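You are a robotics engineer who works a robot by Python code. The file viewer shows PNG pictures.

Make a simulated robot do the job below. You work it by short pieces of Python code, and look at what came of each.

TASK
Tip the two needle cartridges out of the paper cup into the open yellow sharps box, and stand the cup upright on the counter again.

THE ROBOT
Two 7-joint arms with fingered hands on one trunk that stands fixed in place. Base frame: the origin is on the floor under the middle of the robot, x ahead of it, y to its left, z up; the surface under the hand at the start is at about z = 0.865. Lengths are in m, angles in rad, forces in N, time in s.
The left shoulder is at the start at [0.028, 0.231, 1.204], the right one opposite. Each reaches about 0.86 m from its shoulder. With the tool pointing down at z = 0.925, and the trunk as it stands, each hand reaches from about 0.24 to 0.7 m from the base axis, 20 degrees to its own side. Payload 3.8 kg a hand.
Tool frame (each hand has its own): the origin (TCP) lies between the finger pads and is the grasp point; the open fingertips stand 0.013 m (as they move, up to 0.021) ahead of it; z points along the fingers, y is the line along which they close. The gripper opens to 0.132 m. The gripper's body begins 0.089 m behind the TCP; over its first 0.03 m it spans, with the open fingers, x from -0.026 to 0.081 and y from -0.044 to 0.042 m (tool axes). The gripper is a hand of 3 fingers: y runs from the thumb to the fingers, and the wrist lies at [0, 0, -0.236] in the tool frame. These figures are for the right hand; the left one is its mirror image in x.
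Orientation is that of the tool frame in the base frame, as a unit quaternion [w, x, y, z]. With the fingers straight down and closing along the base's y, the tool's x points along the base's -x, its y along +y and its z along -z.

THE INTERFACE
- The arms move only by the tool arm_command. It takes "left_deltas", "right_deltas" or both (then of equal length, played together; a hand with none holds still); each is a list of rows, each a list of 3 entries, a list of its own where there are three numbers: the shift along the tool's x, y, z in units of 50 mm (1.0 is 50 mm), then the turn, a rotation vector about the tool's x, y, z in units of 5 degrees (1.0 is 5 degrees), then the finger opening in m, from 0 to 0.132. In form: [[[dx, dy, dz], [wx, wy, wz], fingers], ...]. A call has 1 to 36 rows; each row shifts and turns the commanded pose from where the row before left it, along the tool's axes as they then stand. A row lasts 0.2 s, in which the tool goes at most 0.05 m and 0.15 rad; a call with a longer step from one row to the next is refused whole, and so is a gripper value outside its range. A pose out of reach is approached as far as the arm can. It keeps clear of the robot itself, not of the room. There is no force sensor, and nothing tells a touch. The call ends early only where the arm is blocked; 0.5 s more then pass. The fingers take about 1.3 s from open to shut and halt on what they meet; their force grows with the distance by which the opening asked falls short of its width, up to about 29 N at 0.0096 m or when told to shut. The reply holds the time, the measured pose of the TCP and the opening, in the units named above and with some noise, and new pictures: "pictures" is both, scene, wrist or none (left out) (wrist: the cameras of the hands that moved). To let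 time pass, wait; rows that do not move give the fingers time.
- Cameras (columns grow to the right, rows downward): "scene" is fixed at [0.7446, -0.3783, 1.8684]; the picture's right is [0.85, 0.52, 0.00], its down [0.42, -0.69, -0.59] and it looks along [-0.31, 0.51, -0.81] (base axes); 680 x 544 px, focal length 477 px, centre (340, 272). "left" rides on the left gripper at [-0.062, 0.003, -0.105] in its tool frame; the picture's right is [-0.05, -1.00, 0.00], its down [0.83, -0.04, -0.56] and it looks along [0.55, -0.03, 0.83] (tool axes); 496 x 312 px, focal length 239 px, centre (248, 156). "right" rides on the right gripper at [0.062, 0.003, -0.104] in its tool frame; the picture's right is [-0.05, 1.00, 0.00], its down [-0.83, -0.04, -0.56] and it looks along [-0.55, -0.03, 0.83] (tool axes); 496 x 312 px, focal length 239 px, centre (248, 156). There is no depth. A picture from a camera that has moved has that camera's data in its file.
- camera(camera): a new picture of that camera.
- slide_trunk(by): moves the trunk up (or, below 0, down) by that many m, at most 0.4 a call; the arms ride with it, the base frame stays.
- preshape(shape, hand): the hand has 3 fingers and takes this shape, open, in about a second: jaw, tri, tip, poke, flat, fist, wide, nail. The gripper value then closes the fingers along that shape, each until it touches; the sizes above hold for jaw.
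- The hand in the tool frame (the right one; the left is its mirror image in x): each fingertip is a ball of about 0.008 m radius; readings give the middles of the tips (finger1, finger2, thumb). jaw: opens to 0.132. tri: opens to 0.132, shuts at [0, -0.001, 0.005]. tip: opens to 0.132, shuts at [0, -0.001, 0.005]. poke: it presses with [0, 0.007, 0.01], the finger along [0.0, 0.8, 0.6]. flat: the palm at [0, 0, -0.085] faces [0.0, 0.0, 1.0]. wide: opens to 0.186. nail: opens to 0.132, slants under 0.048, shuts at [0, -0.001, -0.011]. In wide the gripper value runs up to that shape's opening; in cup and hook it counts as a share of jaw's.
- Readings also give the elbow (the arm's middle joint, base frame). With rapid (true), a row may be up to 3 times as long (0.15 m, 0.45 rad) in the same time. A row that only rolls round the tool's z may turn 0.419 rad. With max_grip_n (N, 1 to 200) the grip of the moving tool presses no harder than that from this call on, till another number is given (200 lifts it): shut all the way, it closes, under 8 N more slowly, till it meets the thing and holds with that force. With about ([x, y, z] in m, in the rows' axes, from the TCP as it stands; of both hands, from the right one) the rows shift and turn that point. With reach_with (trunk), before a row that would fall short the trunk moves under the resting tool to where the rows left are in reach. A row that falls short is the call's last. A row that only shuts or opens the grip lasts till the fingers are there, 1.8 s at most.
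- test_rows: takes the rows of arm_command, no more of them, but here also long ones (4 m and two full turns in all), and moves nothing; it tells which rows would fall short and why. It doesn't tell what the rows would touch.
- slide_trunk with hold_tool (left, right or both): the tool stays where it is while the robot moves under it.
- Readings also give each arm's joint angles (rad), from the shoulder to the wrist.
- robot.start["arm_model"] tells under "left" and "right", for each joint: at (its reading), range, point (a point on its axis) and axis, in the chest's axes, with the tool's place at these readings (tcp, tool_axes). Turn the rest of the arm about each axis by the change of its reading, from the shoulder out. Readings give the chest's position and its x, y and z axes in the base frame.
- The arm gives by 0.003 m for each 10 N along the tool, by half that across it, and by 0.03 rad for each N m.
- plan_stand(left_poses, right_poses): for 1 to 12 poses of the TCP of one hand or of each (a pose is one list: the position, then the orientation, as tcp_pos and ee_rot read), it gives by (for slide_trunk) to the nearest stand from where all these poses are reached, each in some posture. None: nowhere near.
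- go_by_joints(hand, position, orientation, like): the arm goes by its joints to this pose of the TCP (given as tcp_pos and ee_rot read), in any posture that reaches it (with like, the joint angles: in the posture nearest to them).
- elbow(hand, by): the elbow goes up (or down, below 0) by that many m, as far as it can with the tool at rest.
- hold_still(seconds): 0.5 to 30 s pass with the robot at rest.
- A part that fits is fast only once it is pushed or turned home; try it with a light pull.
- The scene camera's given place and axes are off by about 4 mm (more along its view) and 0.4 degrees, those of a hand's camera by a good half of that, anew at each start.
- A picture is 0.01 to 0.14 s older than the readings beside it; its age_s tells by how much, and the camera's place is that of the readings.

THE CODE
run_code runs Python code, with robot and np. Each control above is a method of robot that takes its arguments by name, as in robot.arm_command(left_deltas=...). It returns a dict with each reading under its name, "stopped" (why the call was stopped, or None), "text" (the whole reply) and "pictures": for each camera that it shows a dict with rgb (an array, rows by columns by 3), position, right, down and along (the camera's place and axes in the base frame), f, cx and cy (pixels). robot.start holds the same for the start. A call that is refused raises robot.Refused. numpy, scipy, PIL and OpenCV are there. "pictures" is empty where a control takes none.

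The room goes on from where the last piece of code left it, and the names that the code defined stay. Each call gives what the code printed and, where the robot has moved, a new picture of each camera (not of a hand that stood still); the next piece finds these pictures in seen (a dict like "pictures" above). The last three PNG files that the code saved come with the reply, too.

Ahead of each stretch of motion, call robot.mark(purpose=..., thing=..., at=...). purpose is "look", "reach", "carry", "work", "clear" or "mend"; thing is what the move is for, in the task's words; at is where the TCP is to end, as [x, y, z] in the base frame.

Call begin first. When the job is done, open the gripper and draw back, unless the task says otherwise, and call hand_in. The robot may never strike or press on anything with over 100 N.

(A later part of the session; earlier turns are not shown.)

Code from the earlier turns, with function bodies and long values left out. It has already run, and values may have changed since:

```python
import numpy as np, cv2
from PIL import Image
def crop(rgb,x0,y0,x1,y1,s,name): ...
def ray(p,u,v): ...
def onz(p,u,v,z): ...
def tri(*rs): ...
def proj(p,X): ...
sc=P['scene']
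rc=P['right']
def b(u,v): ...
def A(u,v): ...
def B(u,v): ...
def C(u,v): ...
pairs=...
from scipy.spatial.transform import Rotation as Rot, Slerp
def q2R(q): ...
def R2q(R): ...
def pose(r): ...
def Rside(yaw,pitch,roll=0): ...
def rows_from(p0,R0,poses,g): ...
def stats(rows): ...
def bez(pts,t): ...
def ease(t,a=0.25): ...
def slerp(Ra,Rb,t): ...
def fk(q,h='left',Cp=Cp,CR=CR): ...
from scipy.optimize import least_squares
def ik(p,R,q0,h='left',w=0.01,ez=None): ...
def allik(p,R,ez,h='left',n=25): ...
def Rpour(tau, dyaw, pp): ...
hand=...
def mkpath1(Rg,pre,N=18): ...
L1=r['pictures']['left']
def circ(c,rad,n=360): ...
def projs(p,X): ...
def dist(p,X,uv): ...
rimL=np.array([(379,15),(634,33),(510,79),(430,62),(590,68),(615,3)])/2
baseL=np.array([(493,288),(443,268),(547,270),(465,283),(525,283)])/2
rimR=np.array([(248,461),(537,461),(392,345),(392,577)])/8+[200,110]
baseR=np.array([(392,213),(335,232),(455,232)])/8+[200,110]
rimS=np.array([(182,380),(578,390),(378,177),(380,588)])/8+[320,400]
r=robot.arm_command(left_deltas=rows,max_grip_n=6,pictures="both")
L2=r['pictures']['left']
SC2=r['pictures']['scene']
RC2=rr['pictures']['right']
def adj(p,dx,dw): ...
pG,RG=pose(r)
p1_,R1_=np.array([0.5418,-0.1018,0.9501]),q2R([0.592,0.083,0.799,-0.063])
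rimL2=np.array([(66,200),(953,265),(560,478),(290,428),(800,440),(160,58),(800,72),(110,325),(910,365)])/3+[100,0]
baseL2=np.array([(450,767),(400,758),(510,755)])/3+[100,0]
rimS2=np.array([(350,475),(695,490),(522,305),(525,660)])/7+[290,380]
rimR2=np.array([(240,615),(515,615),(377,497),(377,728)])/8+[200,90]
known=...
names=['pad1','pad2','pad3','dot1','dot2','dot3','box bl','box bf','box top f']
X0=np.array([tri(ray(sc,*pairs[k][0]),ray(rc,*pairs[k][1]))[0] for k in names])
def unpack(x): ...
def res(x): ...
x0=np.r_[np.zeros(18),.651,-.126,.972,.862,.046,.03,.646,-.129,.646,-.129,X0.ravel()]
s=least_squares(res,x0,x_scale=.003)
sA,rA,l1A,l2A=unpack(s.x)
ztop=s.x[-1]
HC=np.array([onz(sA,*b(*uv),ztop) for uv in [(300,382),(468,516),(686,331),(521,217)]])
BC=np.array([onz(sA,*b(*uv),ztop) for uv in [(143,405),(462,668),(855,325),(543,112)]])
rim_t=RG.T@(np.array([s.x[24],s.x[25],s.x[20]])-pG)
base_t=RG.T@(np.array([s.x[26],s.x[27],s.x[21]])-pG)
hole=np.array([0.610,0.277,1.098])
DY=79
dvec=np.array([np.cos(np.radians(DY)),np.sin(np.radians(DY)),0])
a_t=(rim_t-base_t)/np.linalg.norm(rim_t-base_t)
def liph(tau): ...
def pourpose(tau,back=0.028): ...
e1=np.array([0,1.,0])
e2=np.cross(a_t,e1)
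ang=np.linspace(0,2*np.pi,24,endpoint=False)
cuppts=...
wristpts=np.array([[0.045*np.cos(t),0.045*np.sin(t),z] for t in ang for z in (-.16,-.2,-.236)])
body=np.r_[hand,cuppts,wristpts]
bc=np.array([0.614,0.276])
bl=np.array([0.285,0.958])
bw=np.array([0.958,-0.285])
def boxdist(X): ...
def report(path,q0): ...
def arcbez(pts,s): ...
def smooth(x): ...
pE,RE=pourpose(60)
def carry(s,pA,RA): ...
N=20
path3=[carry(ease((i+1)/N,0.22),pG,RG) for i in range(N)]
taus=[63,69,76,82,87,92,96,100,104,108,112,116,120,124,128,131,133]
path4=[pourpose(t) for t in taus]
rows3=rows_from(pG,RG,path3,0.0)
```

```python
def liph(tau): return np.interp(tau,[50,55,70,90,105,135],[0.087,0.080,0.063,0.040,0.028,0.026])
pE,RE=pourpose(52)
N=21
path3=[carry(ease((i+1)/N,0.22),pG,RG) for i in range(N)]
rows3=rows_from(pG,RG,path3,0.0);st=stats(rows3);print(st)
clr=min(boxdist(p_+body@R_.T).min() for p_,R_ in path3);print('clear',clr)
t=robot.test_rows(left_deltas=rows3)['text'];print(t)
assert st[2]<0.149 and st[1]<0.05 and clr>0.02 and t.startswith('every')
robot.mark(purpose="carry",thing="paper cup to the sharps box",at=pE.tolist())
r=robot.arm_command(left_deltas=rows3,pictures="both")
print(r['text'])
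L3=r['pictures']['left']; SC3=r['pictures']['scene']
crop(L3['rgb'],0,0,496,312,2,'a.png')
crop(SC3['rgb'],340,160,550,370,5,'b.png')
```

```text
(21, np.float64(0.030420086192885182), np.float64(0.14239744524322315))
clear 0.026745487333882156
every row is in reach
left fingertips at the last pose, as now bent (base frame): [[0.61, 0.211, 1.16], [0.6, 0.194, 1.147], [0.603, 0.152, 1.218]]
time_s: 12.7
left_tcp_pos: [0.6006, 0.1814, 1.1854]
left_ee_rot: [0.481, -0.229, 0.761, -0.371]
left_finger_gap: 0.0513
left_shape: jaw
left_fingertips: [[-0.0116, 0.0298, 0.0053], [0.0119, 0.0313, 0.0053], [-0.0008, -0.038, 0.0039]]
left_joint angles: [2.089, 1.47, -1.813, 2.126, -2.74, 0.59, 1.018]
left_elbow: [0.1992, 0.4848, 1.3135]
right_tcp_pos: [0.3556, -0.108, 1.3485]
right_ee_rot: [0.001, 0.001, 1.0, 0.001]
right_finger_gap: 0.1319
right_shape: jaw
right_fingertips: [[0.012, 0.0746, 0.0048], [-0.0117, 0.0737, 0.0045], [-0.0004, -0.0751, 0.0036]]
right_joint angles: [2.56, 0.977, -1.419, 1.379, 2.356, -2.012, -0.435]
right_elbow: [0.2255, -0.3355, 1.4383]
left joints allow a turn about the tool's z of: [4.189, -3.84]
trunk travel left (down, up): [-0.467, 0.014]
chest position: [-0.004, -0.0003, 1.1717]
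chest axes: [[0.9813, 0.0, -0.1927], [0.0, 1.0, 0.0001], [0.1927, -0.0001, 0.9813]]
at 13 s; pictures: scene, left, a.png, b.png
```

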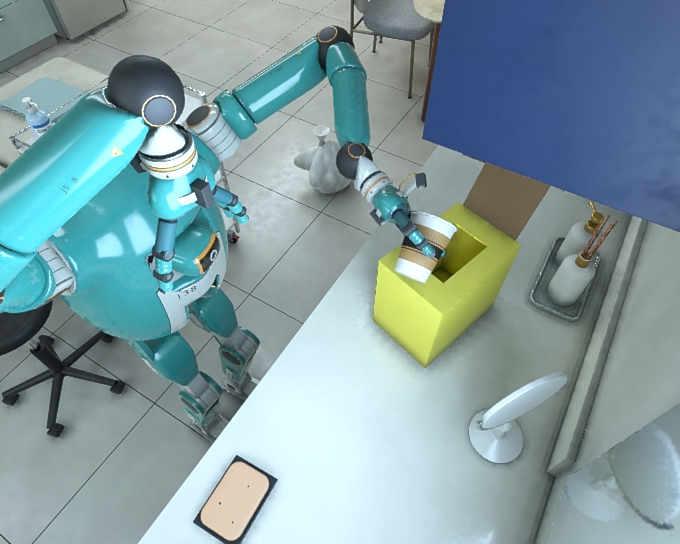

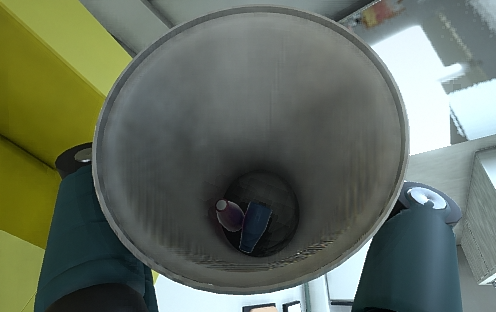

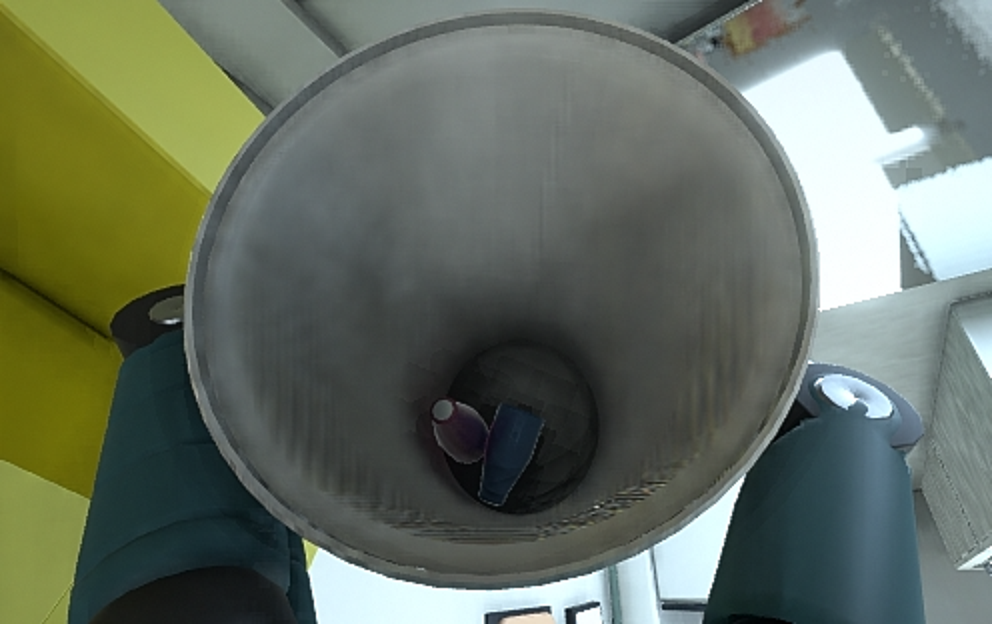

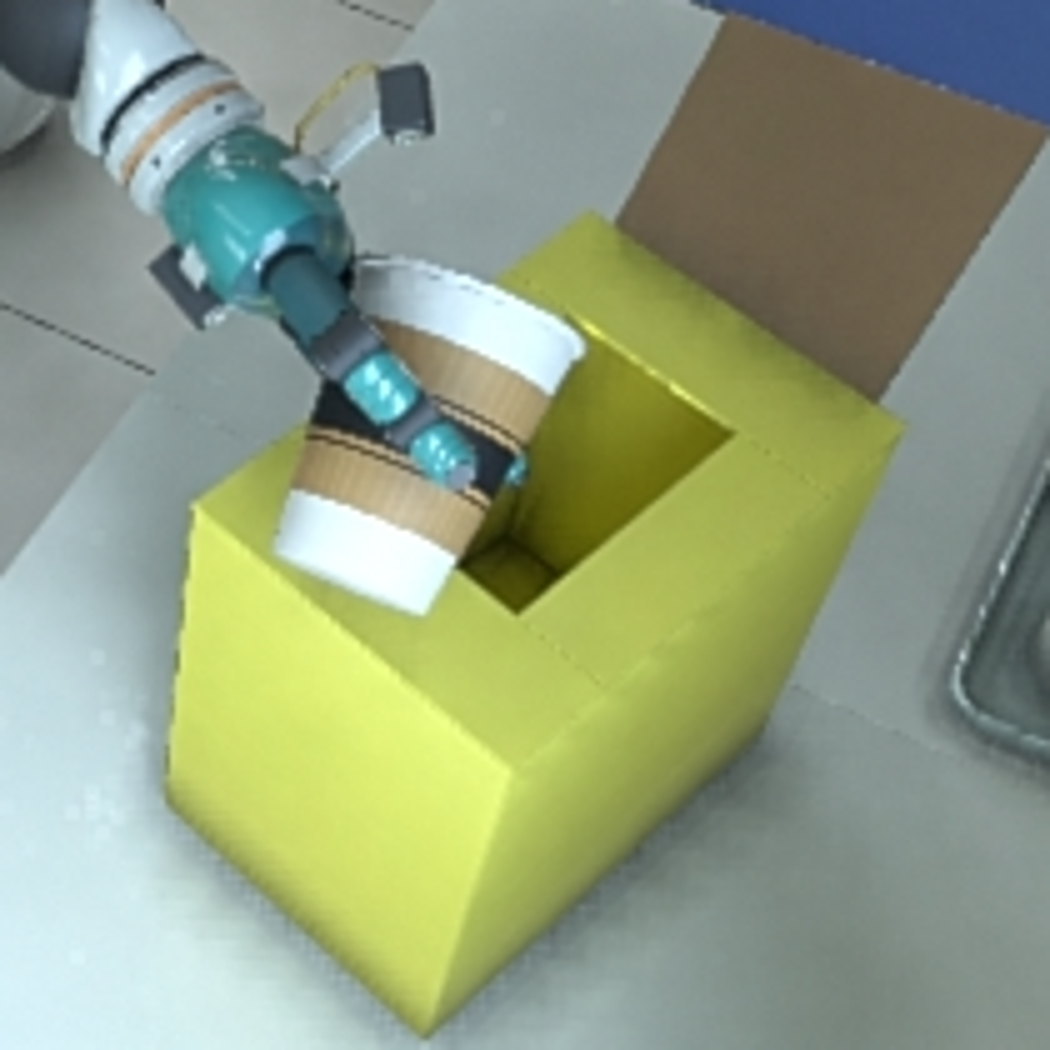

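```python
p3,R3=pose(r)
RC3=robot.camera(camera='right')['pictures']['right']
L3b=robot.camera(camera='left')['pictures']['left']
print('change',np.abs(L3b['rgb'].astype(float)-L3['rgb']).mean())
l3A=adj(L3,R3@RG.T@s.x[12:15],R3@RG.T@s.x[15:18])
rimL3=np.array([(185,300),(819,270),(520,9),(480,589),(270,112),(730,85),(250,490),(740,478),(620,565),(350,562)])/2
botL3=np.array([(599,425),(525,342),(530,514),(575,365),(582,480),(465,368)])/2
def circ3(c,a,rad,n=120):
    u=np.cross(a,[0,1,0]);u/=np.linalg.norm(u);v=np.cross(a,u);t=np.linspace(0,2*np.pi,n)
    return c+rad*(np.outer(np.cos(t),u)+np.outer(np.sin(t),v))
rimS3=np.array([(586,348),(400,256),(500,288),(355,262)])/5+[340,160]
baseS3=np.array([(276,552),(428,613),(350,591)])/5+[340,160]
def res3(x,ws):
    c=x[:3];a=np.array([-1,x[3],x[4]]);a/=np.linalg.norm(a)
    T=circ3(c,a,.0452)@R3.T+p3;Bi=circ3(c-a*x[5],a,x[6])@R3.T+p3;Bo=circ3(c-a*.1107,a,.0305)@R3.T+p3
    return np.r_[dist(l3A,T,rimL3),dist(l3A,Bi,botL3)*.7,ws*dist(sA,T,rimS3),ws*dist(sA,Bo,baseS3),(x[5]-.105)/.004,(x[6]-.028)/.003]
for ws in (0,1):
    s3=least_squares(res3,[-.04,0,-.05,0,-.9,.105,.028],args=(ws,),x_scale=[.01,.01,.01,.1,.1,.01,.01])
    a3=np.array([-1,s3.x[3],s3.x[4]]);a3/=np.linalg.norm(a3)
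    print(s3.x,a3,'pitch',np.degrees(np.arcsin(-a3[2])),np.abs(s3.fun).max(),'world axis',R3@a3)
c3=s3.x[:3]
im=cv2.resize(SC3['rgb'][160:370,340:550],None,fx=5,fy=5,interpolation=cv2.INTER_CUBIC)
for X in (circ3(c3,a3,.0452),circ3(c3-a3*.1107,a3,.0305)):
    cv2.polylines(im,[((projs(sA,X@R3.T+p3)-[340,160])*5).astype(np.int32)],True,(255,0,0),1)
Image.fromarray(im).save('a.png')
im=cv2.resize(L3b['rgb'],None,fx=2,fy=2,interpolation=cv2.INTER_CUBIC)
for X in (circ3(c3,a3,.0452),circ3(c3-a3*s3.x[5],a3,s3.x[6])):
    cv2.polylines(im,[(projs(l3A,X@R3.T+p3)*2).astype(np.int32)],True,(255,0,0),1)
for i in range(4):
    X=np.linspace(HC[i],HC[(i+1)%4],30);X=X[(X-l3A['position'])@l3A['along']>0.02]
    if len(X)>1: cv2.polylines(im,[(projs(l3A,X)*2).astype(np.int32)],False,(0,0,255),1)
Image.fromarray(im).save('b.png')
crop(RC3['rgb'],320,100,496,312,4,'c.png')
```

```text
change 4.070689447201544
[-0.0351  0.0075 -0.0426  0.1591 -0.6259  0.1269  0.0311] [-0.8401  0.1337 -0.5258] pitch 31.71995638903488 5.472018442893609 world axis [-0.1094  0.8561  0.5051]
[-0.0355  0.0078 -0.0427  0.1694 -0.6115  0.123   0.0302] [-0.8444  0.143  -0.5163] pitch 31.086407135008965 4.49474816179372 world axis [-0.0989  0.8617  0.4977]
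at 13 s; pictures: a.png, b.png, c.png
```

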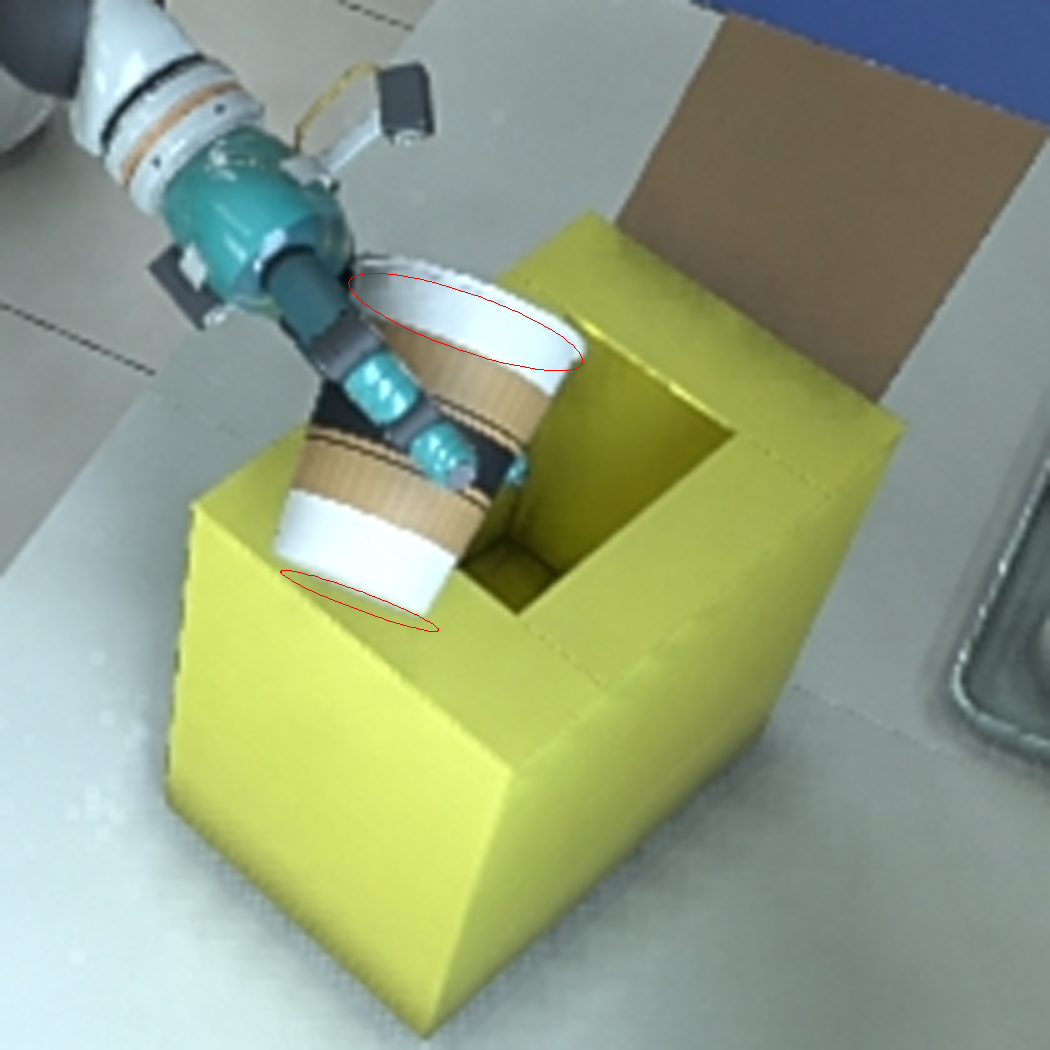

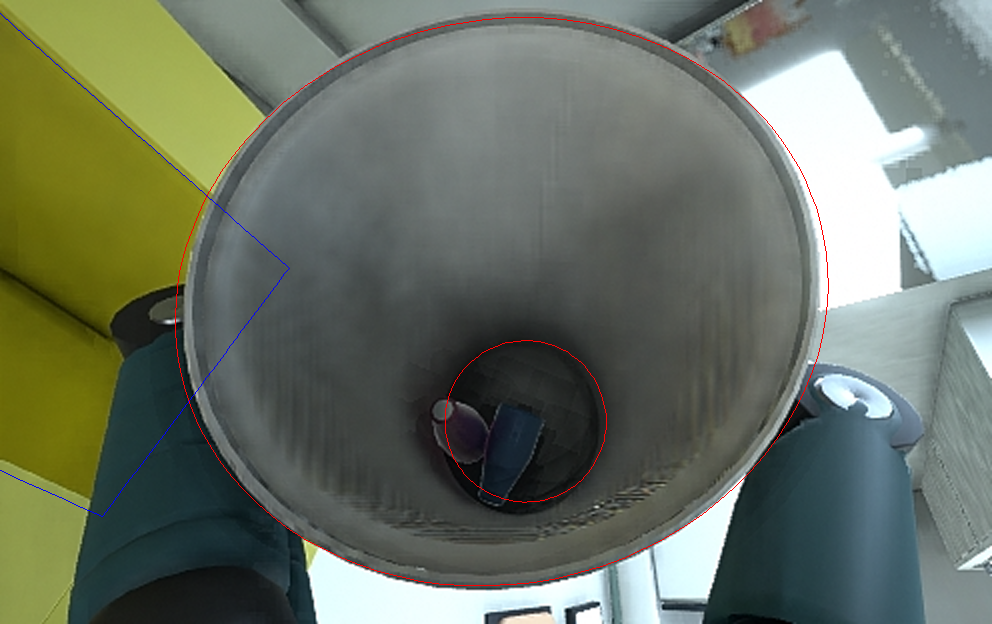

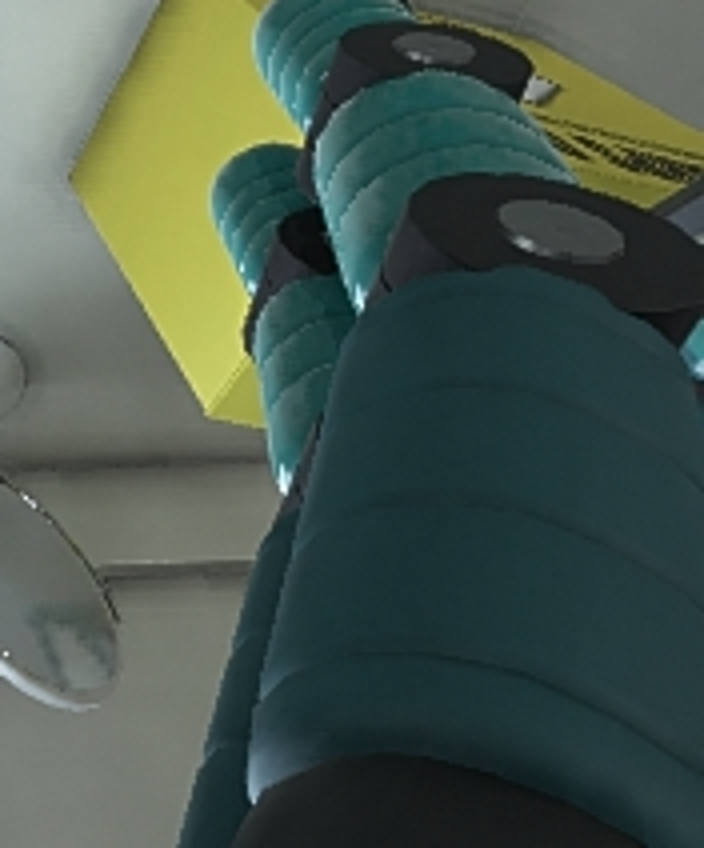

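```python
def sres(cam,c,a,rad,uvs):
    # signed distance (px, approx.) of image points from a circle
    out=[]
    for u,v in uvs:
        o,d=ray(cam,u,v);tt=((c-o)@a)/(d@a);X=o+tt*d
        out.append((np.linalg.norm(X-c)-rad)/tt*cam['f']*(d@cam['along'])**-1)
    return np.array(out)
def res3(x,ws):
    c=p3+R3@x[:3];a=np.array([-1,x[3],x[4]]);a=R3@a/np.linalg.norm(a)
    return np.r_[sres(l3A,c,a,x[7],rimL3),sres(l3A,c-a*x[5],a,x[6],botL3),ws*dist(sA,circ3(c,a,x[7]),rimS3),ws*dist(sA,circ3(c-a*.1107,a,.029),baseS3),(x[5]-.105)/.004,(x[6]-.027)/.003,(x[7]-.0452)/.0005]
for ws in (0,1):
  for pz in (-.5,-.8,-1.2):
    s3=least_squares(res3,[-.03,0,-.04,0,pz,.105,.027,.0452],args=(ws,),x_scale=[.01,.01,.01,.1,.1,.01,.01,.01])
    a3=np.array([-1,s3.x[3],s3.x[4]]);a3/=np.linalg.norm(a3)
    print(ws,s3.x,a3,'pitch',np.degrees(np.arcsin(-a3[2])).round(1),np.abs(s3.fun).max().round(2),'world axis',R3@a3)
c3=s3.x[:3]
im=cv2.resize(SC3['rgb'][160:370,340:550],None,fx=5,fy=5,interpolation=cv2.INTER_CUBIC)
for X in (circ3(c3,a3,.0452),circ3(c3-a3*.1107,a3,.029)):
    cv2.polylines(im,[((projs(sA,X@R3.T+p3)-[340,160])*5).astype(np.int32)],True,(255,0,0),1)
for tp in r['left_fingertips']:
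    u=(proj(sA,p3+R3@tp)-[340,160])*5;cv2.circle(im,tuple(u.astype(int)),22,(0,0,255),1)
Image.fromarray(im).save('a.png')
im=cv2.resize(L3b['rgb'],None,fx=2,fy=2,interpolation=cv2.INTER_CUBIC)
for X in (circ3(c3,a3,s3.x[7]),circ3(c3-a3*s3.x[5],a3,s3.x[6])):
    cv2.polylines(im,[(projs(l3A,X@R3.T+p3)*2).astype(np.int32)],True,(255,0,0),1)
Image.fromarray(im).save('b.png')
```

```text
0 [-0.0362  0.0073 -0.0444  0.1518 -0.6293  0.1301  0.0313  0.044 ] [-0.8395  0.1275 -0.5282] pitch 31.9 6.27 world axis [-0.1119  0.8527  0.5103]
0 [-0.0362  0.0073 -0.0444  0.1518 -0.6293  0.1301  0.0313  0.044 ] [-0.8395  0.1275 -0.5282] pitch 31.9 6.27 world axis [-0.1119  0.8527  0.5103]
0 [-0.0362  0.0073 -0.0444  0.1518 -0.6293  0.1301  0.0313  0.044 ] [-0.8395  0.1275 -0.5282] pitch 31.9 6.27 world axis [-0.1119  0.8527  0.5103]
1 [-0.037   0.0074 -0.046   0.154  -0.6219  0.1254  0.0302  0.0429] [-0.842   0.1297 -0.5236] pitch 31.6 5.1 world axis [-0.1066  0.8543  0.5087]
1 [-0.037   0.0074 -0.046   0.154  -0.6219  0.1254  0.0302  0.0429] [-0.842   0.1297 -0.5236] pitch 31.6 5.1 world axis [-0.1066  0.8543  0.5087]
1 [-0.037   0.0074 -0.046   0.154  -0.6219  0.1254  0.0302  0.0429] [-0.842   0.1297 -0.5236] pitch 31.6 5.1 world axis [-0.1066  0.8543  0.5087]
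at 13 s; pictures: a.png, b.png
```

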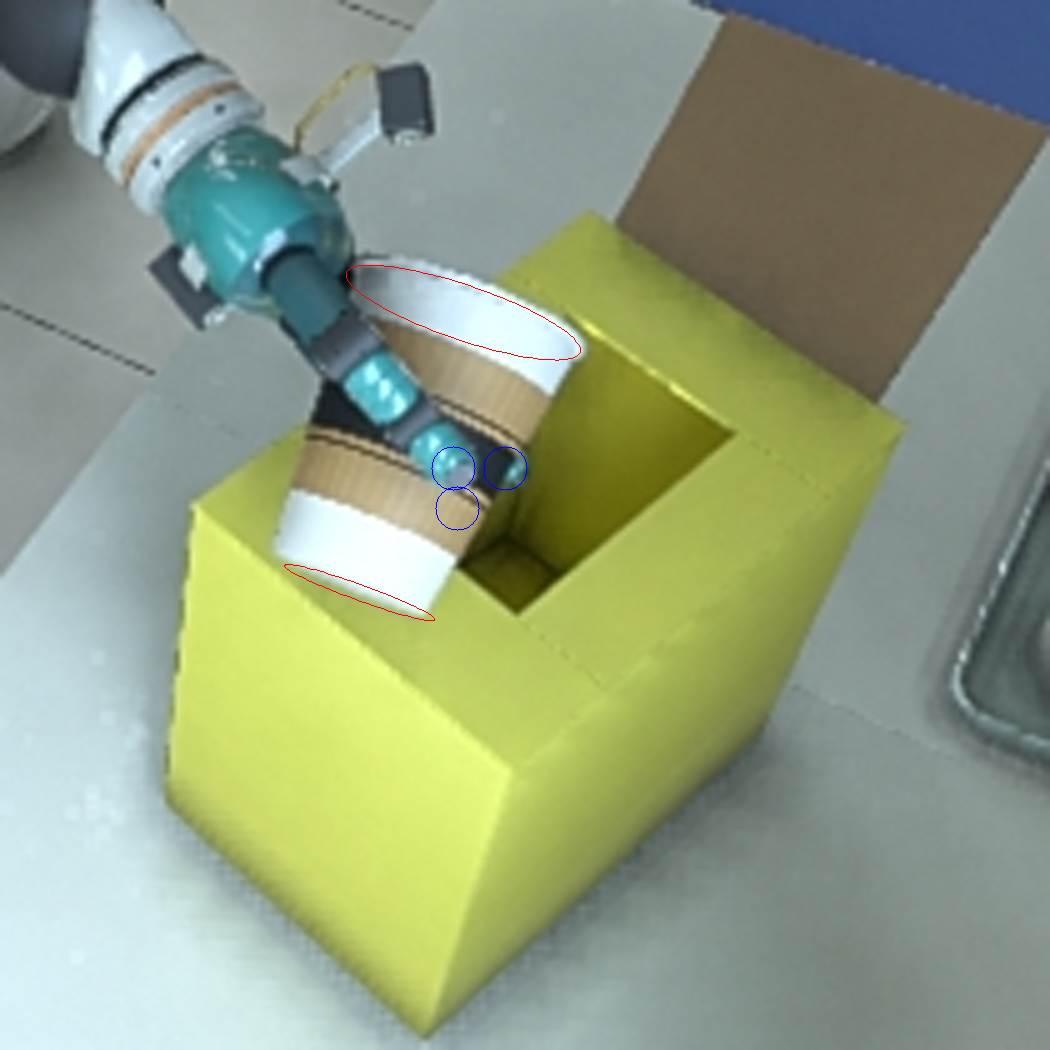

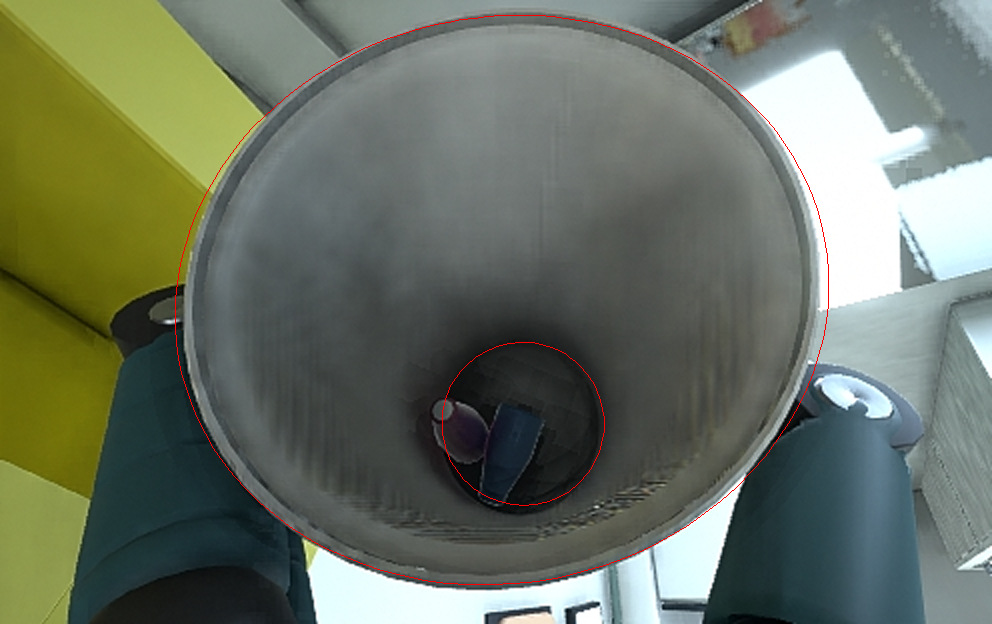

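```python
def ell(c,a,r1,r2,psi,yref,n=120):
    u=np.cross(a,yref);u/=np.linalg.norm(u);v=np.cross(a,u);t=np.linspace(0,2*np.pi,n)
    U=np.cos(psi)*u+np.sin(psi)*v;V=-np.sin(psi)*u+np.cos(psi)*v
    return c+r1*np.outer(np.cos(t),U)+r2*np.outer(np.sin(t),V)
def res4(x,ws):
    c=p3+R3@x[:3];a=np.array([-1,x[3],x[4]]);a=R3@a/np.linalg.norm(a);k=x[8];y=R3[:,1]
    E=lambda cc,rad: ell(cc,a,rad*(1+k),rad*(1-k),x[9],y)
    return np.r_[dist(l3A,E(c,x[7]),rimL3),dist(l3A,E(c-a*x[5],x[6]),botL3),ws*dist(sA,E(c,x[7]),rimS3),ws*dist(sA,E(c-a*.1107,.029),baseS3),(x[5]-.105)/.004,(x[6]-.027)/.003,(x[7]-.0452)/.001,x[9]/1]
for ws in (0,1):
    s4=least_squares(res4,[-.04,0.007,-.045,0.12,-.52,.105,.027,.045,0.05,0],args=(ws,),x_scale=[.01,.01,.01,.1,.1,.01,.01,.01,.1,1])
    a4=np.array([-1,s4.x[3],s4.x[4]]);a4/=np.linalg.norm(a4)
    print(ws,s4.x,a4,'pitch',np.degrees(np.arcsin(-a4[2])).round(1),np.abs(s4.fun).max().round(2),'world axis',R3@a4)
Z=np.array([0,0,1.])
for nm,obs in (('before',[(l1A,rimL),(rA,rimR),(sA,rimS)]),('gripped',[(l2A,rimL2),(rA,rimR2),(sA,rimS2)])):
    f=lambda x: np.concatenate([dist(cm,ell(x[:3],Z,x[3]*(1+x[4]),x[3]*(1-x[4]),x[5],RG[:,1]),uv) for cm,uv in obs]+[[x[5]]])
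    o=least_squares(f,[.646,-.125,.974,.045,0.02,0],x_scale=[.01]*4+[.1,1]);print(nm,o.x,np.abs(o.fun).max())
def up(rgb,x0,y0,x1,y1,k): return cv2.resize(rgb[y0:y1,x0:x1],None,fx=k,fy=k,interpolation=cv2.INTER_CUBIC)
Image.fromarray(np.vstack([np.hstack([up(rc['rgb'],220,135,280,195,8),up(RC2['rgb'],220,135,280,195,8)]),np.hstack([up(sc['rgb'],336,420,396,480,8),up(SC2['rgb'],336,420,396,480,8)])])).save('a.png')
g=(255*(L3b['rgb']/255.)**0.55).astype(np.uint8);crop(g,190,150,330,290,7,'b.png')
im=up(SC3['rgb'],380,190,480,300,9);Image.fromarray(im).save('c.png')
```

```text
0 [-0.0389  0.0074 -0.0414  0.1497 -0.5004  0.105   0.0272  0.0452  0.0638
  0.0523] [-0.8864  0.1327 -0.4436] pitch 26.3 0.96 world axis [-0.0152  0.8599  0.5103]
1 [-0.0397  0.0074 -0.0443  0.1501 -0.5148  0.1039  0.0266  0.0432  0.0601
  0.0515] [-0.8813  0.1323 -0.4537] pitch 27.0 1.98 world axis [-0.0266  0.8595  0.5104]
before [ 0.6465 -0.1225  0.9741  0.0459  0.0224 -0.2872] 0.9695431046145232
gripped [ 0.6437 -0.1268  0.9757  0.0445  0.0201 -0.1971] 1.7830475113333522
at 13 s; pictures: a.png, b.png, c.png
```

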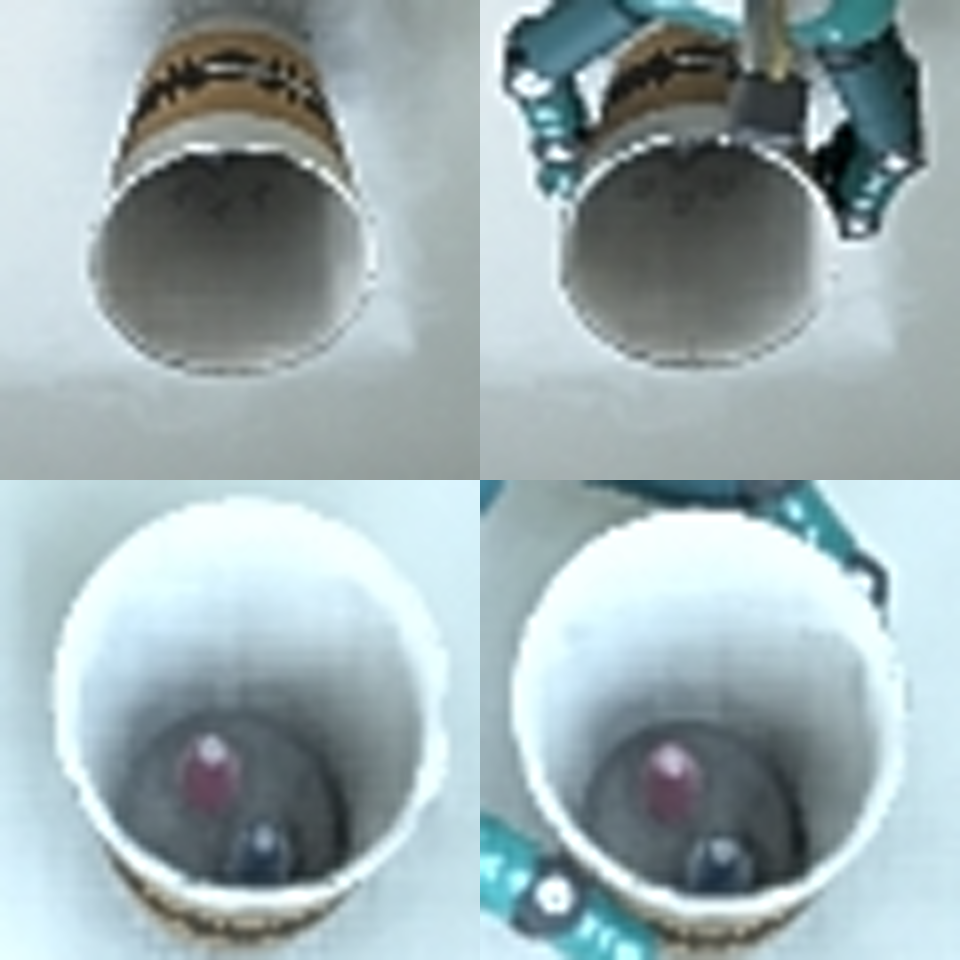

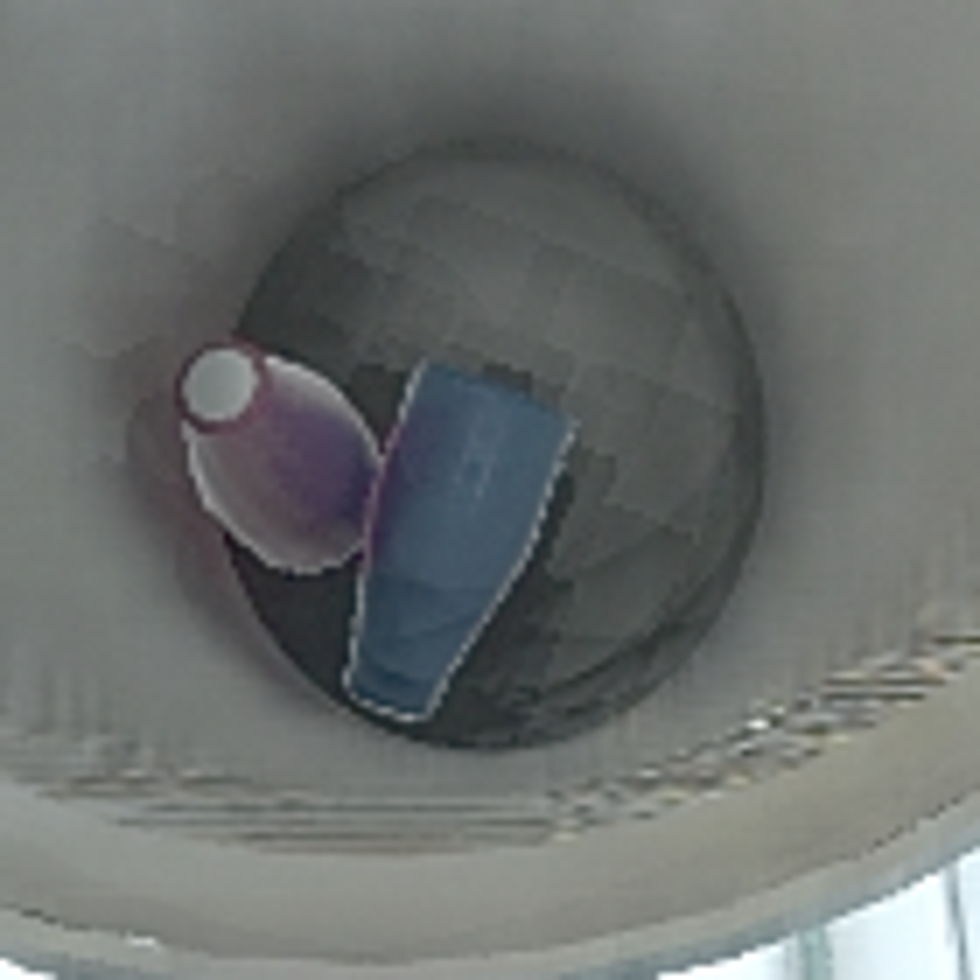

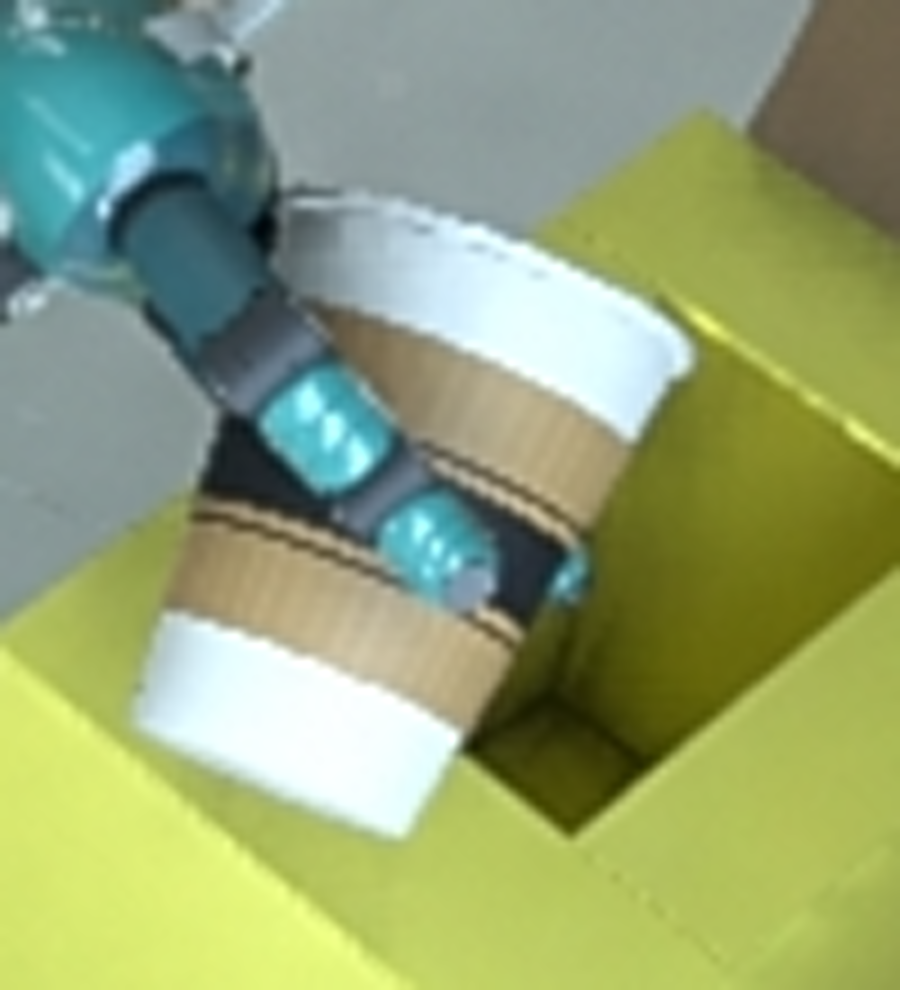

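```python
a_old,rim_old,base_old=a_t.copy(),rim_t.copy(),base_t.copy()
a_t=np.array([-0.884,0.132,-0.448]);a_t/=np.linalg.norm(a_t)
rim_t=np.array([-0.0392,0.0074,-0.043]);base_t=rim_t-0.1107*a_t
e1=np.cross(a_t,[0,0,1]);e1/=np.linalg.norm(e1);e2=np.cross(a_t,e1)
cuppts=np.r_[[rim_t+0.047*(np.cos(t)*e1+np.sin(t)*e2) for t in ang],[base_t+0.032*(np.cos(t)*e1+np.sin(t)*e2) for t in ang]]
body=np.r_[hand,cuppts,wristpts]
def lipof(p,R):
    a=R@a_t;dn=np.array([0,0,-1.]);dn=dn-a*(dn@a);dn/=np.linalg.norm(dn)
    return p+R@rim_t+0.044*dn
aw=R3@a_t;t0=np.degrees(np.arccos(aw[2]));d0=np.degrees(np.arctan2(aw[1],aw[0]));pp0=np.degrees(np.arcsin(-R3[2,2]));lip0=lipof(p3,R3)
print(t0,d0,pp0,lip0)
def pourpose(tau):
    d=np.interp(tau,[t0,95,130],[d0,93,99])
    R,a,yw=Rpour(tau,d,np.interp(tau,[t0,100,130],[pp0,15,12]))
    dd=np.array([np.cos(np.radians(92)),np.sin(np.radians(92)),0])
    lip=hole-0.026*dd+[-0.002,0,0]
    k=smooth((tau-t0)/(80-t0))
    lip=lip0*(1-k)+lip*k;lip[2]=hole[2]+np.interp(tau,[t0,75,90,105,130],[lip0[2]-hole[2],0.052,0.039,0.029,0.027])
    return lip-lipof(np.zeros(3),R),R
taus=[61,64,68,72.5,77,81.5,86,90,94,98,102,106,110,114,118,122,125.5,128,130]
path4=[pourpose(t) for t in taus]
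report(path4,r['left_joint angles'])
for p_,R_ in path4[::3]: print(lipof(p_,R_),np.degrees(np.arctan2(R_[1,2],R_[0,2])).round())
rows4=rows_from(p3,R3,path4,0.0);print(stats(rows4))
print(robot.test_rows(left_deltas=rows4)['text'])
```

```text
59.28397640440091 91.34957027376663 15.213229932394178 [0.5783 0.2509 1.1751]
[0.6013 0.1819 1.1845] tilt  61 clr 0.029 top 1.290 [ 2.07  1.47 -1.8   2.12 -2.74  0.58  1.05] 0.0
[0.6049 0.1829 1.1829] tilt  64 clr 0.026 top 1.288 [ 2.05  1.47 -1.79  2.11 -2.74  0.57  1.1 ] 0.0
[0.6127 0.1845 1.1806] tilt  68 clr 0.024 top 1.286 [ 2.02  1.46 -1.76  2.08 -2.74  0.55  1.16] 0.0
[0.6226 0.1866 1.178 ] tilt  72 clr 0.021 top 1.283 [ 1.99  1.44 -1.74  2.03 -2.74  0.52  1.23] 0.0
[0.63   0.1889 1.1766] tilt  77 clr 0.020 top 1.282 [ 1.96  1.44 -1.71  2.   -2.73  0.49  1.29] 0.0
[0.6318 0.1916 1.1768] tilt  82 clr 0.021 top 1.282 [ 1.94  1.44 -1.69  1.99 -2.71  0.46  1.34] 0.0
[0.6318 0.1944 1.1767] tilt  86 clr 0.023 top 1.281 [ 1.91  1.46 -1.67  1.98 -2.69  0.43  1.4 ] 0.0
[0.6317 0.1971 1.1765] tilt  90 clr 0.024 top 1.281 [ 1.9   1.47 -1.65  1.97 -2.67  0.4   1.44] 0.0
[0.6315 0.2    1.1768] tilt  94 clr 0.023 top 1.281 [ 1.88  1.48 -1.64  1.96 -2.64  0.36  1.48] 0.0
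[0.6316 0.2032 1.1769] tilt  98 clr 0.022 top 1.281 [ 1.87  1.49 -1.63  1.95 -2.61  0.33  1.52] 0.0
[0.6317 0.2066 1.1768] tilt 102 clr 0.020 top 1.281 [ 1.85  1.5  -1.61  1.93 -2.58  0.3   1.57] 0.0
[0.6317 0.2101 1.1771] tilt 106 clr 0.019 top 1.279 [ 1.83  1.51 -1.59  1.92 -2.56  0.26  1.61] 0.0
[0.6315 0.2136 1.1789] tilt 110 clr 0.020 top 1.279 [ 1.82  1.52 -1.59  1.91 -2.52  0.22  1.64] 0.0
[0.6312 0.2172 1.1804] tilt 114 clr 0.022 top 1.280 [ 1.83  1.53 -1.61  1.89 -2.47  0.16  1.67] 0.0
[0.6307 0.2208 1.1816] tilt 118 clr 0.023 top 1.279 [ 1.87  1.53 -1.67  1.87 -2.4   0.09  1.69] 0.0
[0.6299 0.2244 1.1825] tilt 122 clr 0.025 top 1.278 [ 1.95  1.54 -1.79  1.84 -2.36 -0.01  1.74] 0.0
[0.6291 0.2274 1.1831] tilt 125 clr 0.025 top 1.278 [ 2.04  1.53 -1.93  1.8  -2.36 -0.11  1.83] 0.0
[0.6283 0.2294 1.1833] tilt 128 clr 0.025 top 1.277 [ 2.1   1.52 -2.01  1.77 -2.38 -0.19  1.92] 0.0
[0.6276 0.231  1.1834] tilt 130 clr 0.025 top 1.276 [ 2.13  1.51 -2.07  1.74 -2.41 -0.26  1.99] 0.0
[0.5789 0.2509 1.1723] -21.0
[0.5998 0.251  1.154 ] -22.0
[0.6089 0.251  1.1405] -24.0
[0.6089 0.251  1.1317] -27.0
[0.6089 0.251  1.1266] -30.0
[0.6089 0.251  1.1256] -36.0
[0.6089 0.251  1.125 ] -42.0
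(19, np.float64(0.010466573479698746), np.float64(0.0894643212312859))
every row is in reach
left fingertips at the last pose, as now bent (base frame): [[0.617, 0.22, 1.153], [0.608, 0.206, 1.17], [0.653, 0.246, 1.206]]
at 13 s; pictures: scene
```

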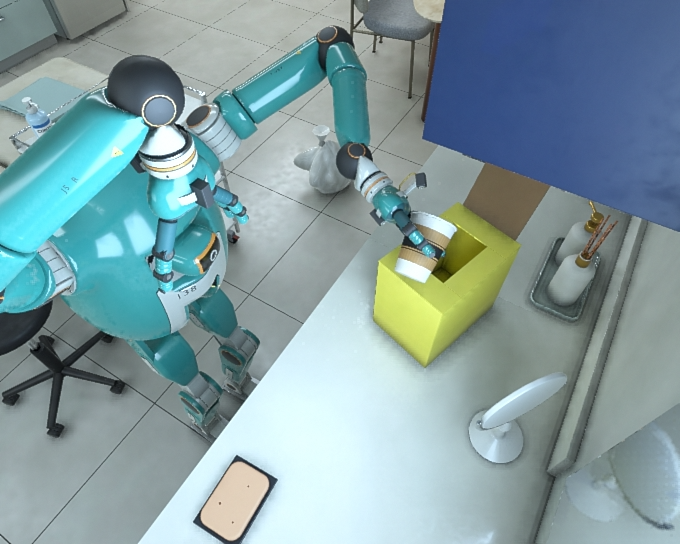

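```python
taus=[61,64,68,72.5,77,81.5,86,90,94,98,102,106,110,113.5,116.5,118]
path4=[pourpose(t) for t in taus]
rows4=rows_from(p3,R3,path4,0.0)
robot.mark(purpose="work",thing="tip the needle cartridges out of the paper cup into the sharps box",at=path4[-1][0].tolist())
r=robot.arm_command(left_deltas=rows4,pictures="both")
print(r['text'])
L4=r['pictures']['left']; SC4=r['pictures']['scene']
crop((255*(L4['rgb']/255.)**0.7).astype(np.uint8),0,0,496,312,2,'a.png')
crop(SC4['rgb'],340,160,550,370,5,'b.png')
```

```text
time_s: 16.3
left_tcp_pos: [0.6312, 0.221, 1.1805]
left_ee_rot: [-0.132, 0.551, -0.557, 0.608]
left_finger_gap: 0.0376
left_shape: jaw
left_fingertips: [[-0.0113, 0.0217, 0.0041], [0.0118, 0.0212, 0.0054], [0.0, -0.0289, 0.0031]]
left_joint angles: [1.77, 1.527, -1.564, 1.862, -2.265, 0.117, 1.527]
left_elbow: [0.191, 0.5085, 1.2749]
right_tcp_pos: [0.3558, -0.1079, 1.3483]
right_ee_rot: [0.001, 0.001, 1.0, 0.001]
right_finger_gap: 0.1319
right_shape: jaw
right_fingertips: [[0.012, 0.0746, 0.0048], [-0.0117, 0.0737, 0.0045], [-0.0004, -0.0751, 0.0036]]
right_joint angles: [2.548, 0.976, -1.422, 1.381, 2.354, -2.005, -0.438]
right_elbow: [0.2253, -0.3345, 1.4398]
left joints allow a turn about the tool's z of: [5.061, -1.92]
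trunk travel left (down, up): [-0.467, 0.014]
chest position: [-0.0069, 0.0016, 1.173]
chest axes: [[0.9831, 0.0, -0.1832], [0.0, 1.0, 0.0], [0.1832, 0.0, 0.9831]]
at 16 s; pictures: scene, left, a.png, b.png
```

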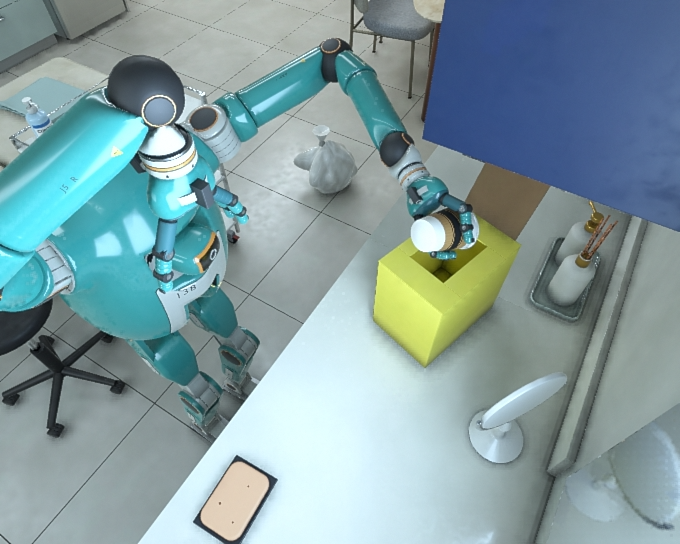

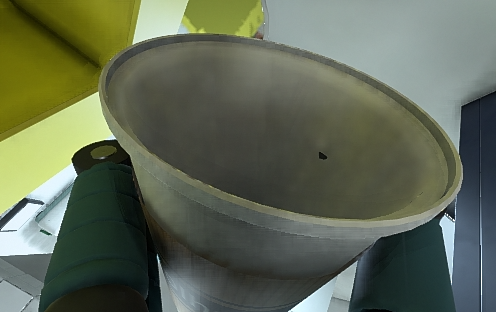

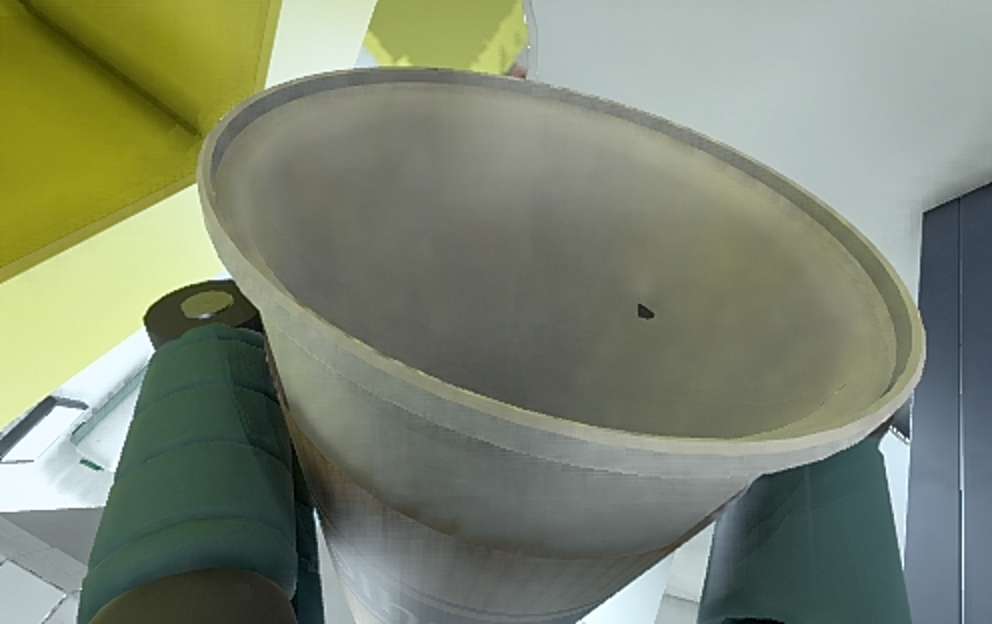

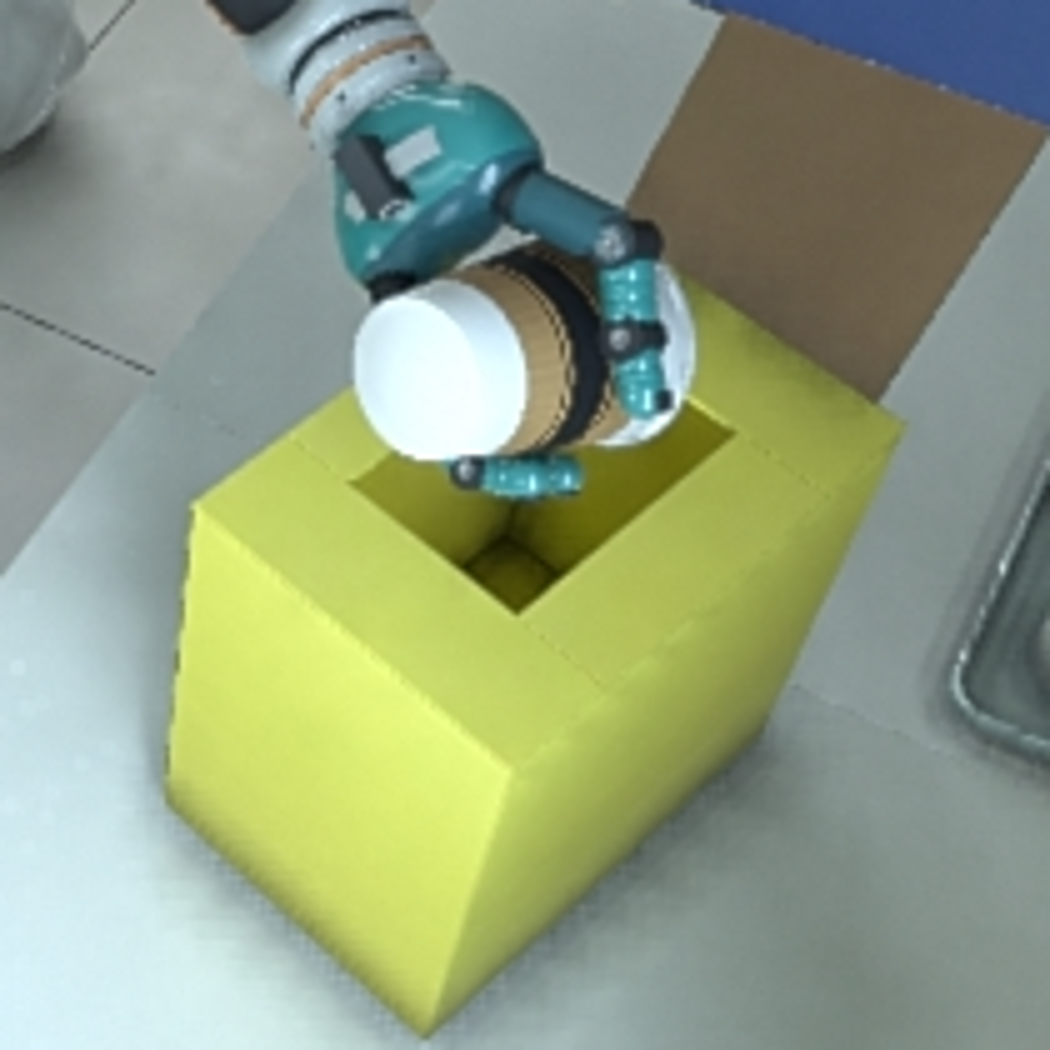

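```python
p4,R4=pose(r)
l4A=adj(L4,R4@RG.T@s.x[12:15],R4@RG.T@s.x[15:18])
rimL4=np.array([(197,175),(420,67),(926,340),(700,452),(300,78),(600,96),(780,176),(880,262),(500,418),(350,345),(235,250),(850,425)])/2
baseS4=np.array([(354,362),(420,283),(524,385),(450,459),(385,440),(490,312)])/5+[340,160]
rimS4=np.array([(696,345),(680,282),(680,405),(625,445)])/5+[340,160]
def res5(x):
    c=p4+R4@x[:3];a=np.array([-1,x[3],x[4]]);a=R4@a/np.linalg.norm(a);k=x[5];y=R4[:,1]
    E=lambda cc,rad: ell(cc,a,rad*(1+k),rad*(1-k),x[6],y)
    return np.r_[dist(l4A,E(c,x[7]),rimL4),dist(sA,E(c,x[7]),rimS4),dist(sA,E(c-a*.1107,x[8]),baseS4),(x[7]-.0445)/.001,(x[8]-.029)/.001,x[6]/1,k/.1]
for z0 in (-.2,0,.2):
    s5=least_squares(res5,[-.04,0.0,-.04,0.0,z0,0.03,0,.0445,.029],x_scale=[.01,.01,.01,.1,.1,.1,1,.01,.01])
    a5=np.array([-1,s5.x[3],s5.x[4]]);a5/=np.linalg.norm(a5);aw=R4@a5
    print(s5.x,a5,np.abs(s5.fun).max().round(2),'world',aw,'tilt',np.degrees(np.arccos(aw[2])).round(1),'dir',np.degrees(np.arctan2(aw[1],aw[0])).round(1))
x=s5.x;c=p4+R4@x[:3]
E1=ell(c,aw,x[7]*(1+x[5]),x[7]*(1-x[5]),x[6],R4[:,1]);E2=ell(c-aw*.1107,aw,x[8]*(1+x[5]),x[8]*(1-x[5]),x[6],R4[:,1])
print('lip',E1[E1[:,2].argmin()])
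im=up(SC4['rgb'],390,170,510,290,8)
for X in (E1,E2): cv2.polylines(im,[((projs(sA,X)-[390,170])*8).astype(np.int32)],True,(255,0,0),1)
Image.fromarray(im).save('a.png')
im=up((255*(L4['rgb']/255.)**0.7).astype(np.uint8),0,0,496,312,2)
cv2.polylines(im,[(projs(l4A,E1)*2).astype(np.int32)],True,(255,0,0),1)
for i in range(4):
    X=np.linspace(HC[i],HC[(i+1)%4],30);X=X[(X-l4A['position'])@l4A['along']>0.02]
    if len(X)>1: cv2.polylines(im,[(projs(l4A,X)*2).astype(np.int32)],False,(0,0,255),1)
Image.fromarray(im).save('b.png')
RC4=robot.camera(camera='right')['pictures']['right'];crop(RC4['rgb'],0,0,496,312,2,'c.png')
```

```text
[-0.0429 -0.0024 -0.0415 -0.103  -0.1142  0.0476  0.7436  0.0432  0.0326] [-0.9884 -0.1018 -0.1129] 6.41 world [ 0.3084  0.8597 -0.4072] tilt 114.0 dir 70.3
[-0.0433 -0.0034 -0.0418 -0.1199 -0.0991  0.0283  0.4386  0.0432  0.0328] [-0.9881 -0.1185 -0.0979] 6.93 world [ 0.328   0.8573 -0.3967] tilt 113.4 dir 69.1
[-0.0429 -0.0049 -0.0422 -0.1402 -0.1076 -0.0004 -0.1822  0.0431  0.0331] [-0.9847 -0.1381 -0.1059] 6.74 world [ 0.3292  0.8658 -0.377 ] tilt 112.1 dir 69.2
lip [0.6082 0.2632 1.1317]
at 16 s; pictures: a.png, b.png, c.png
```

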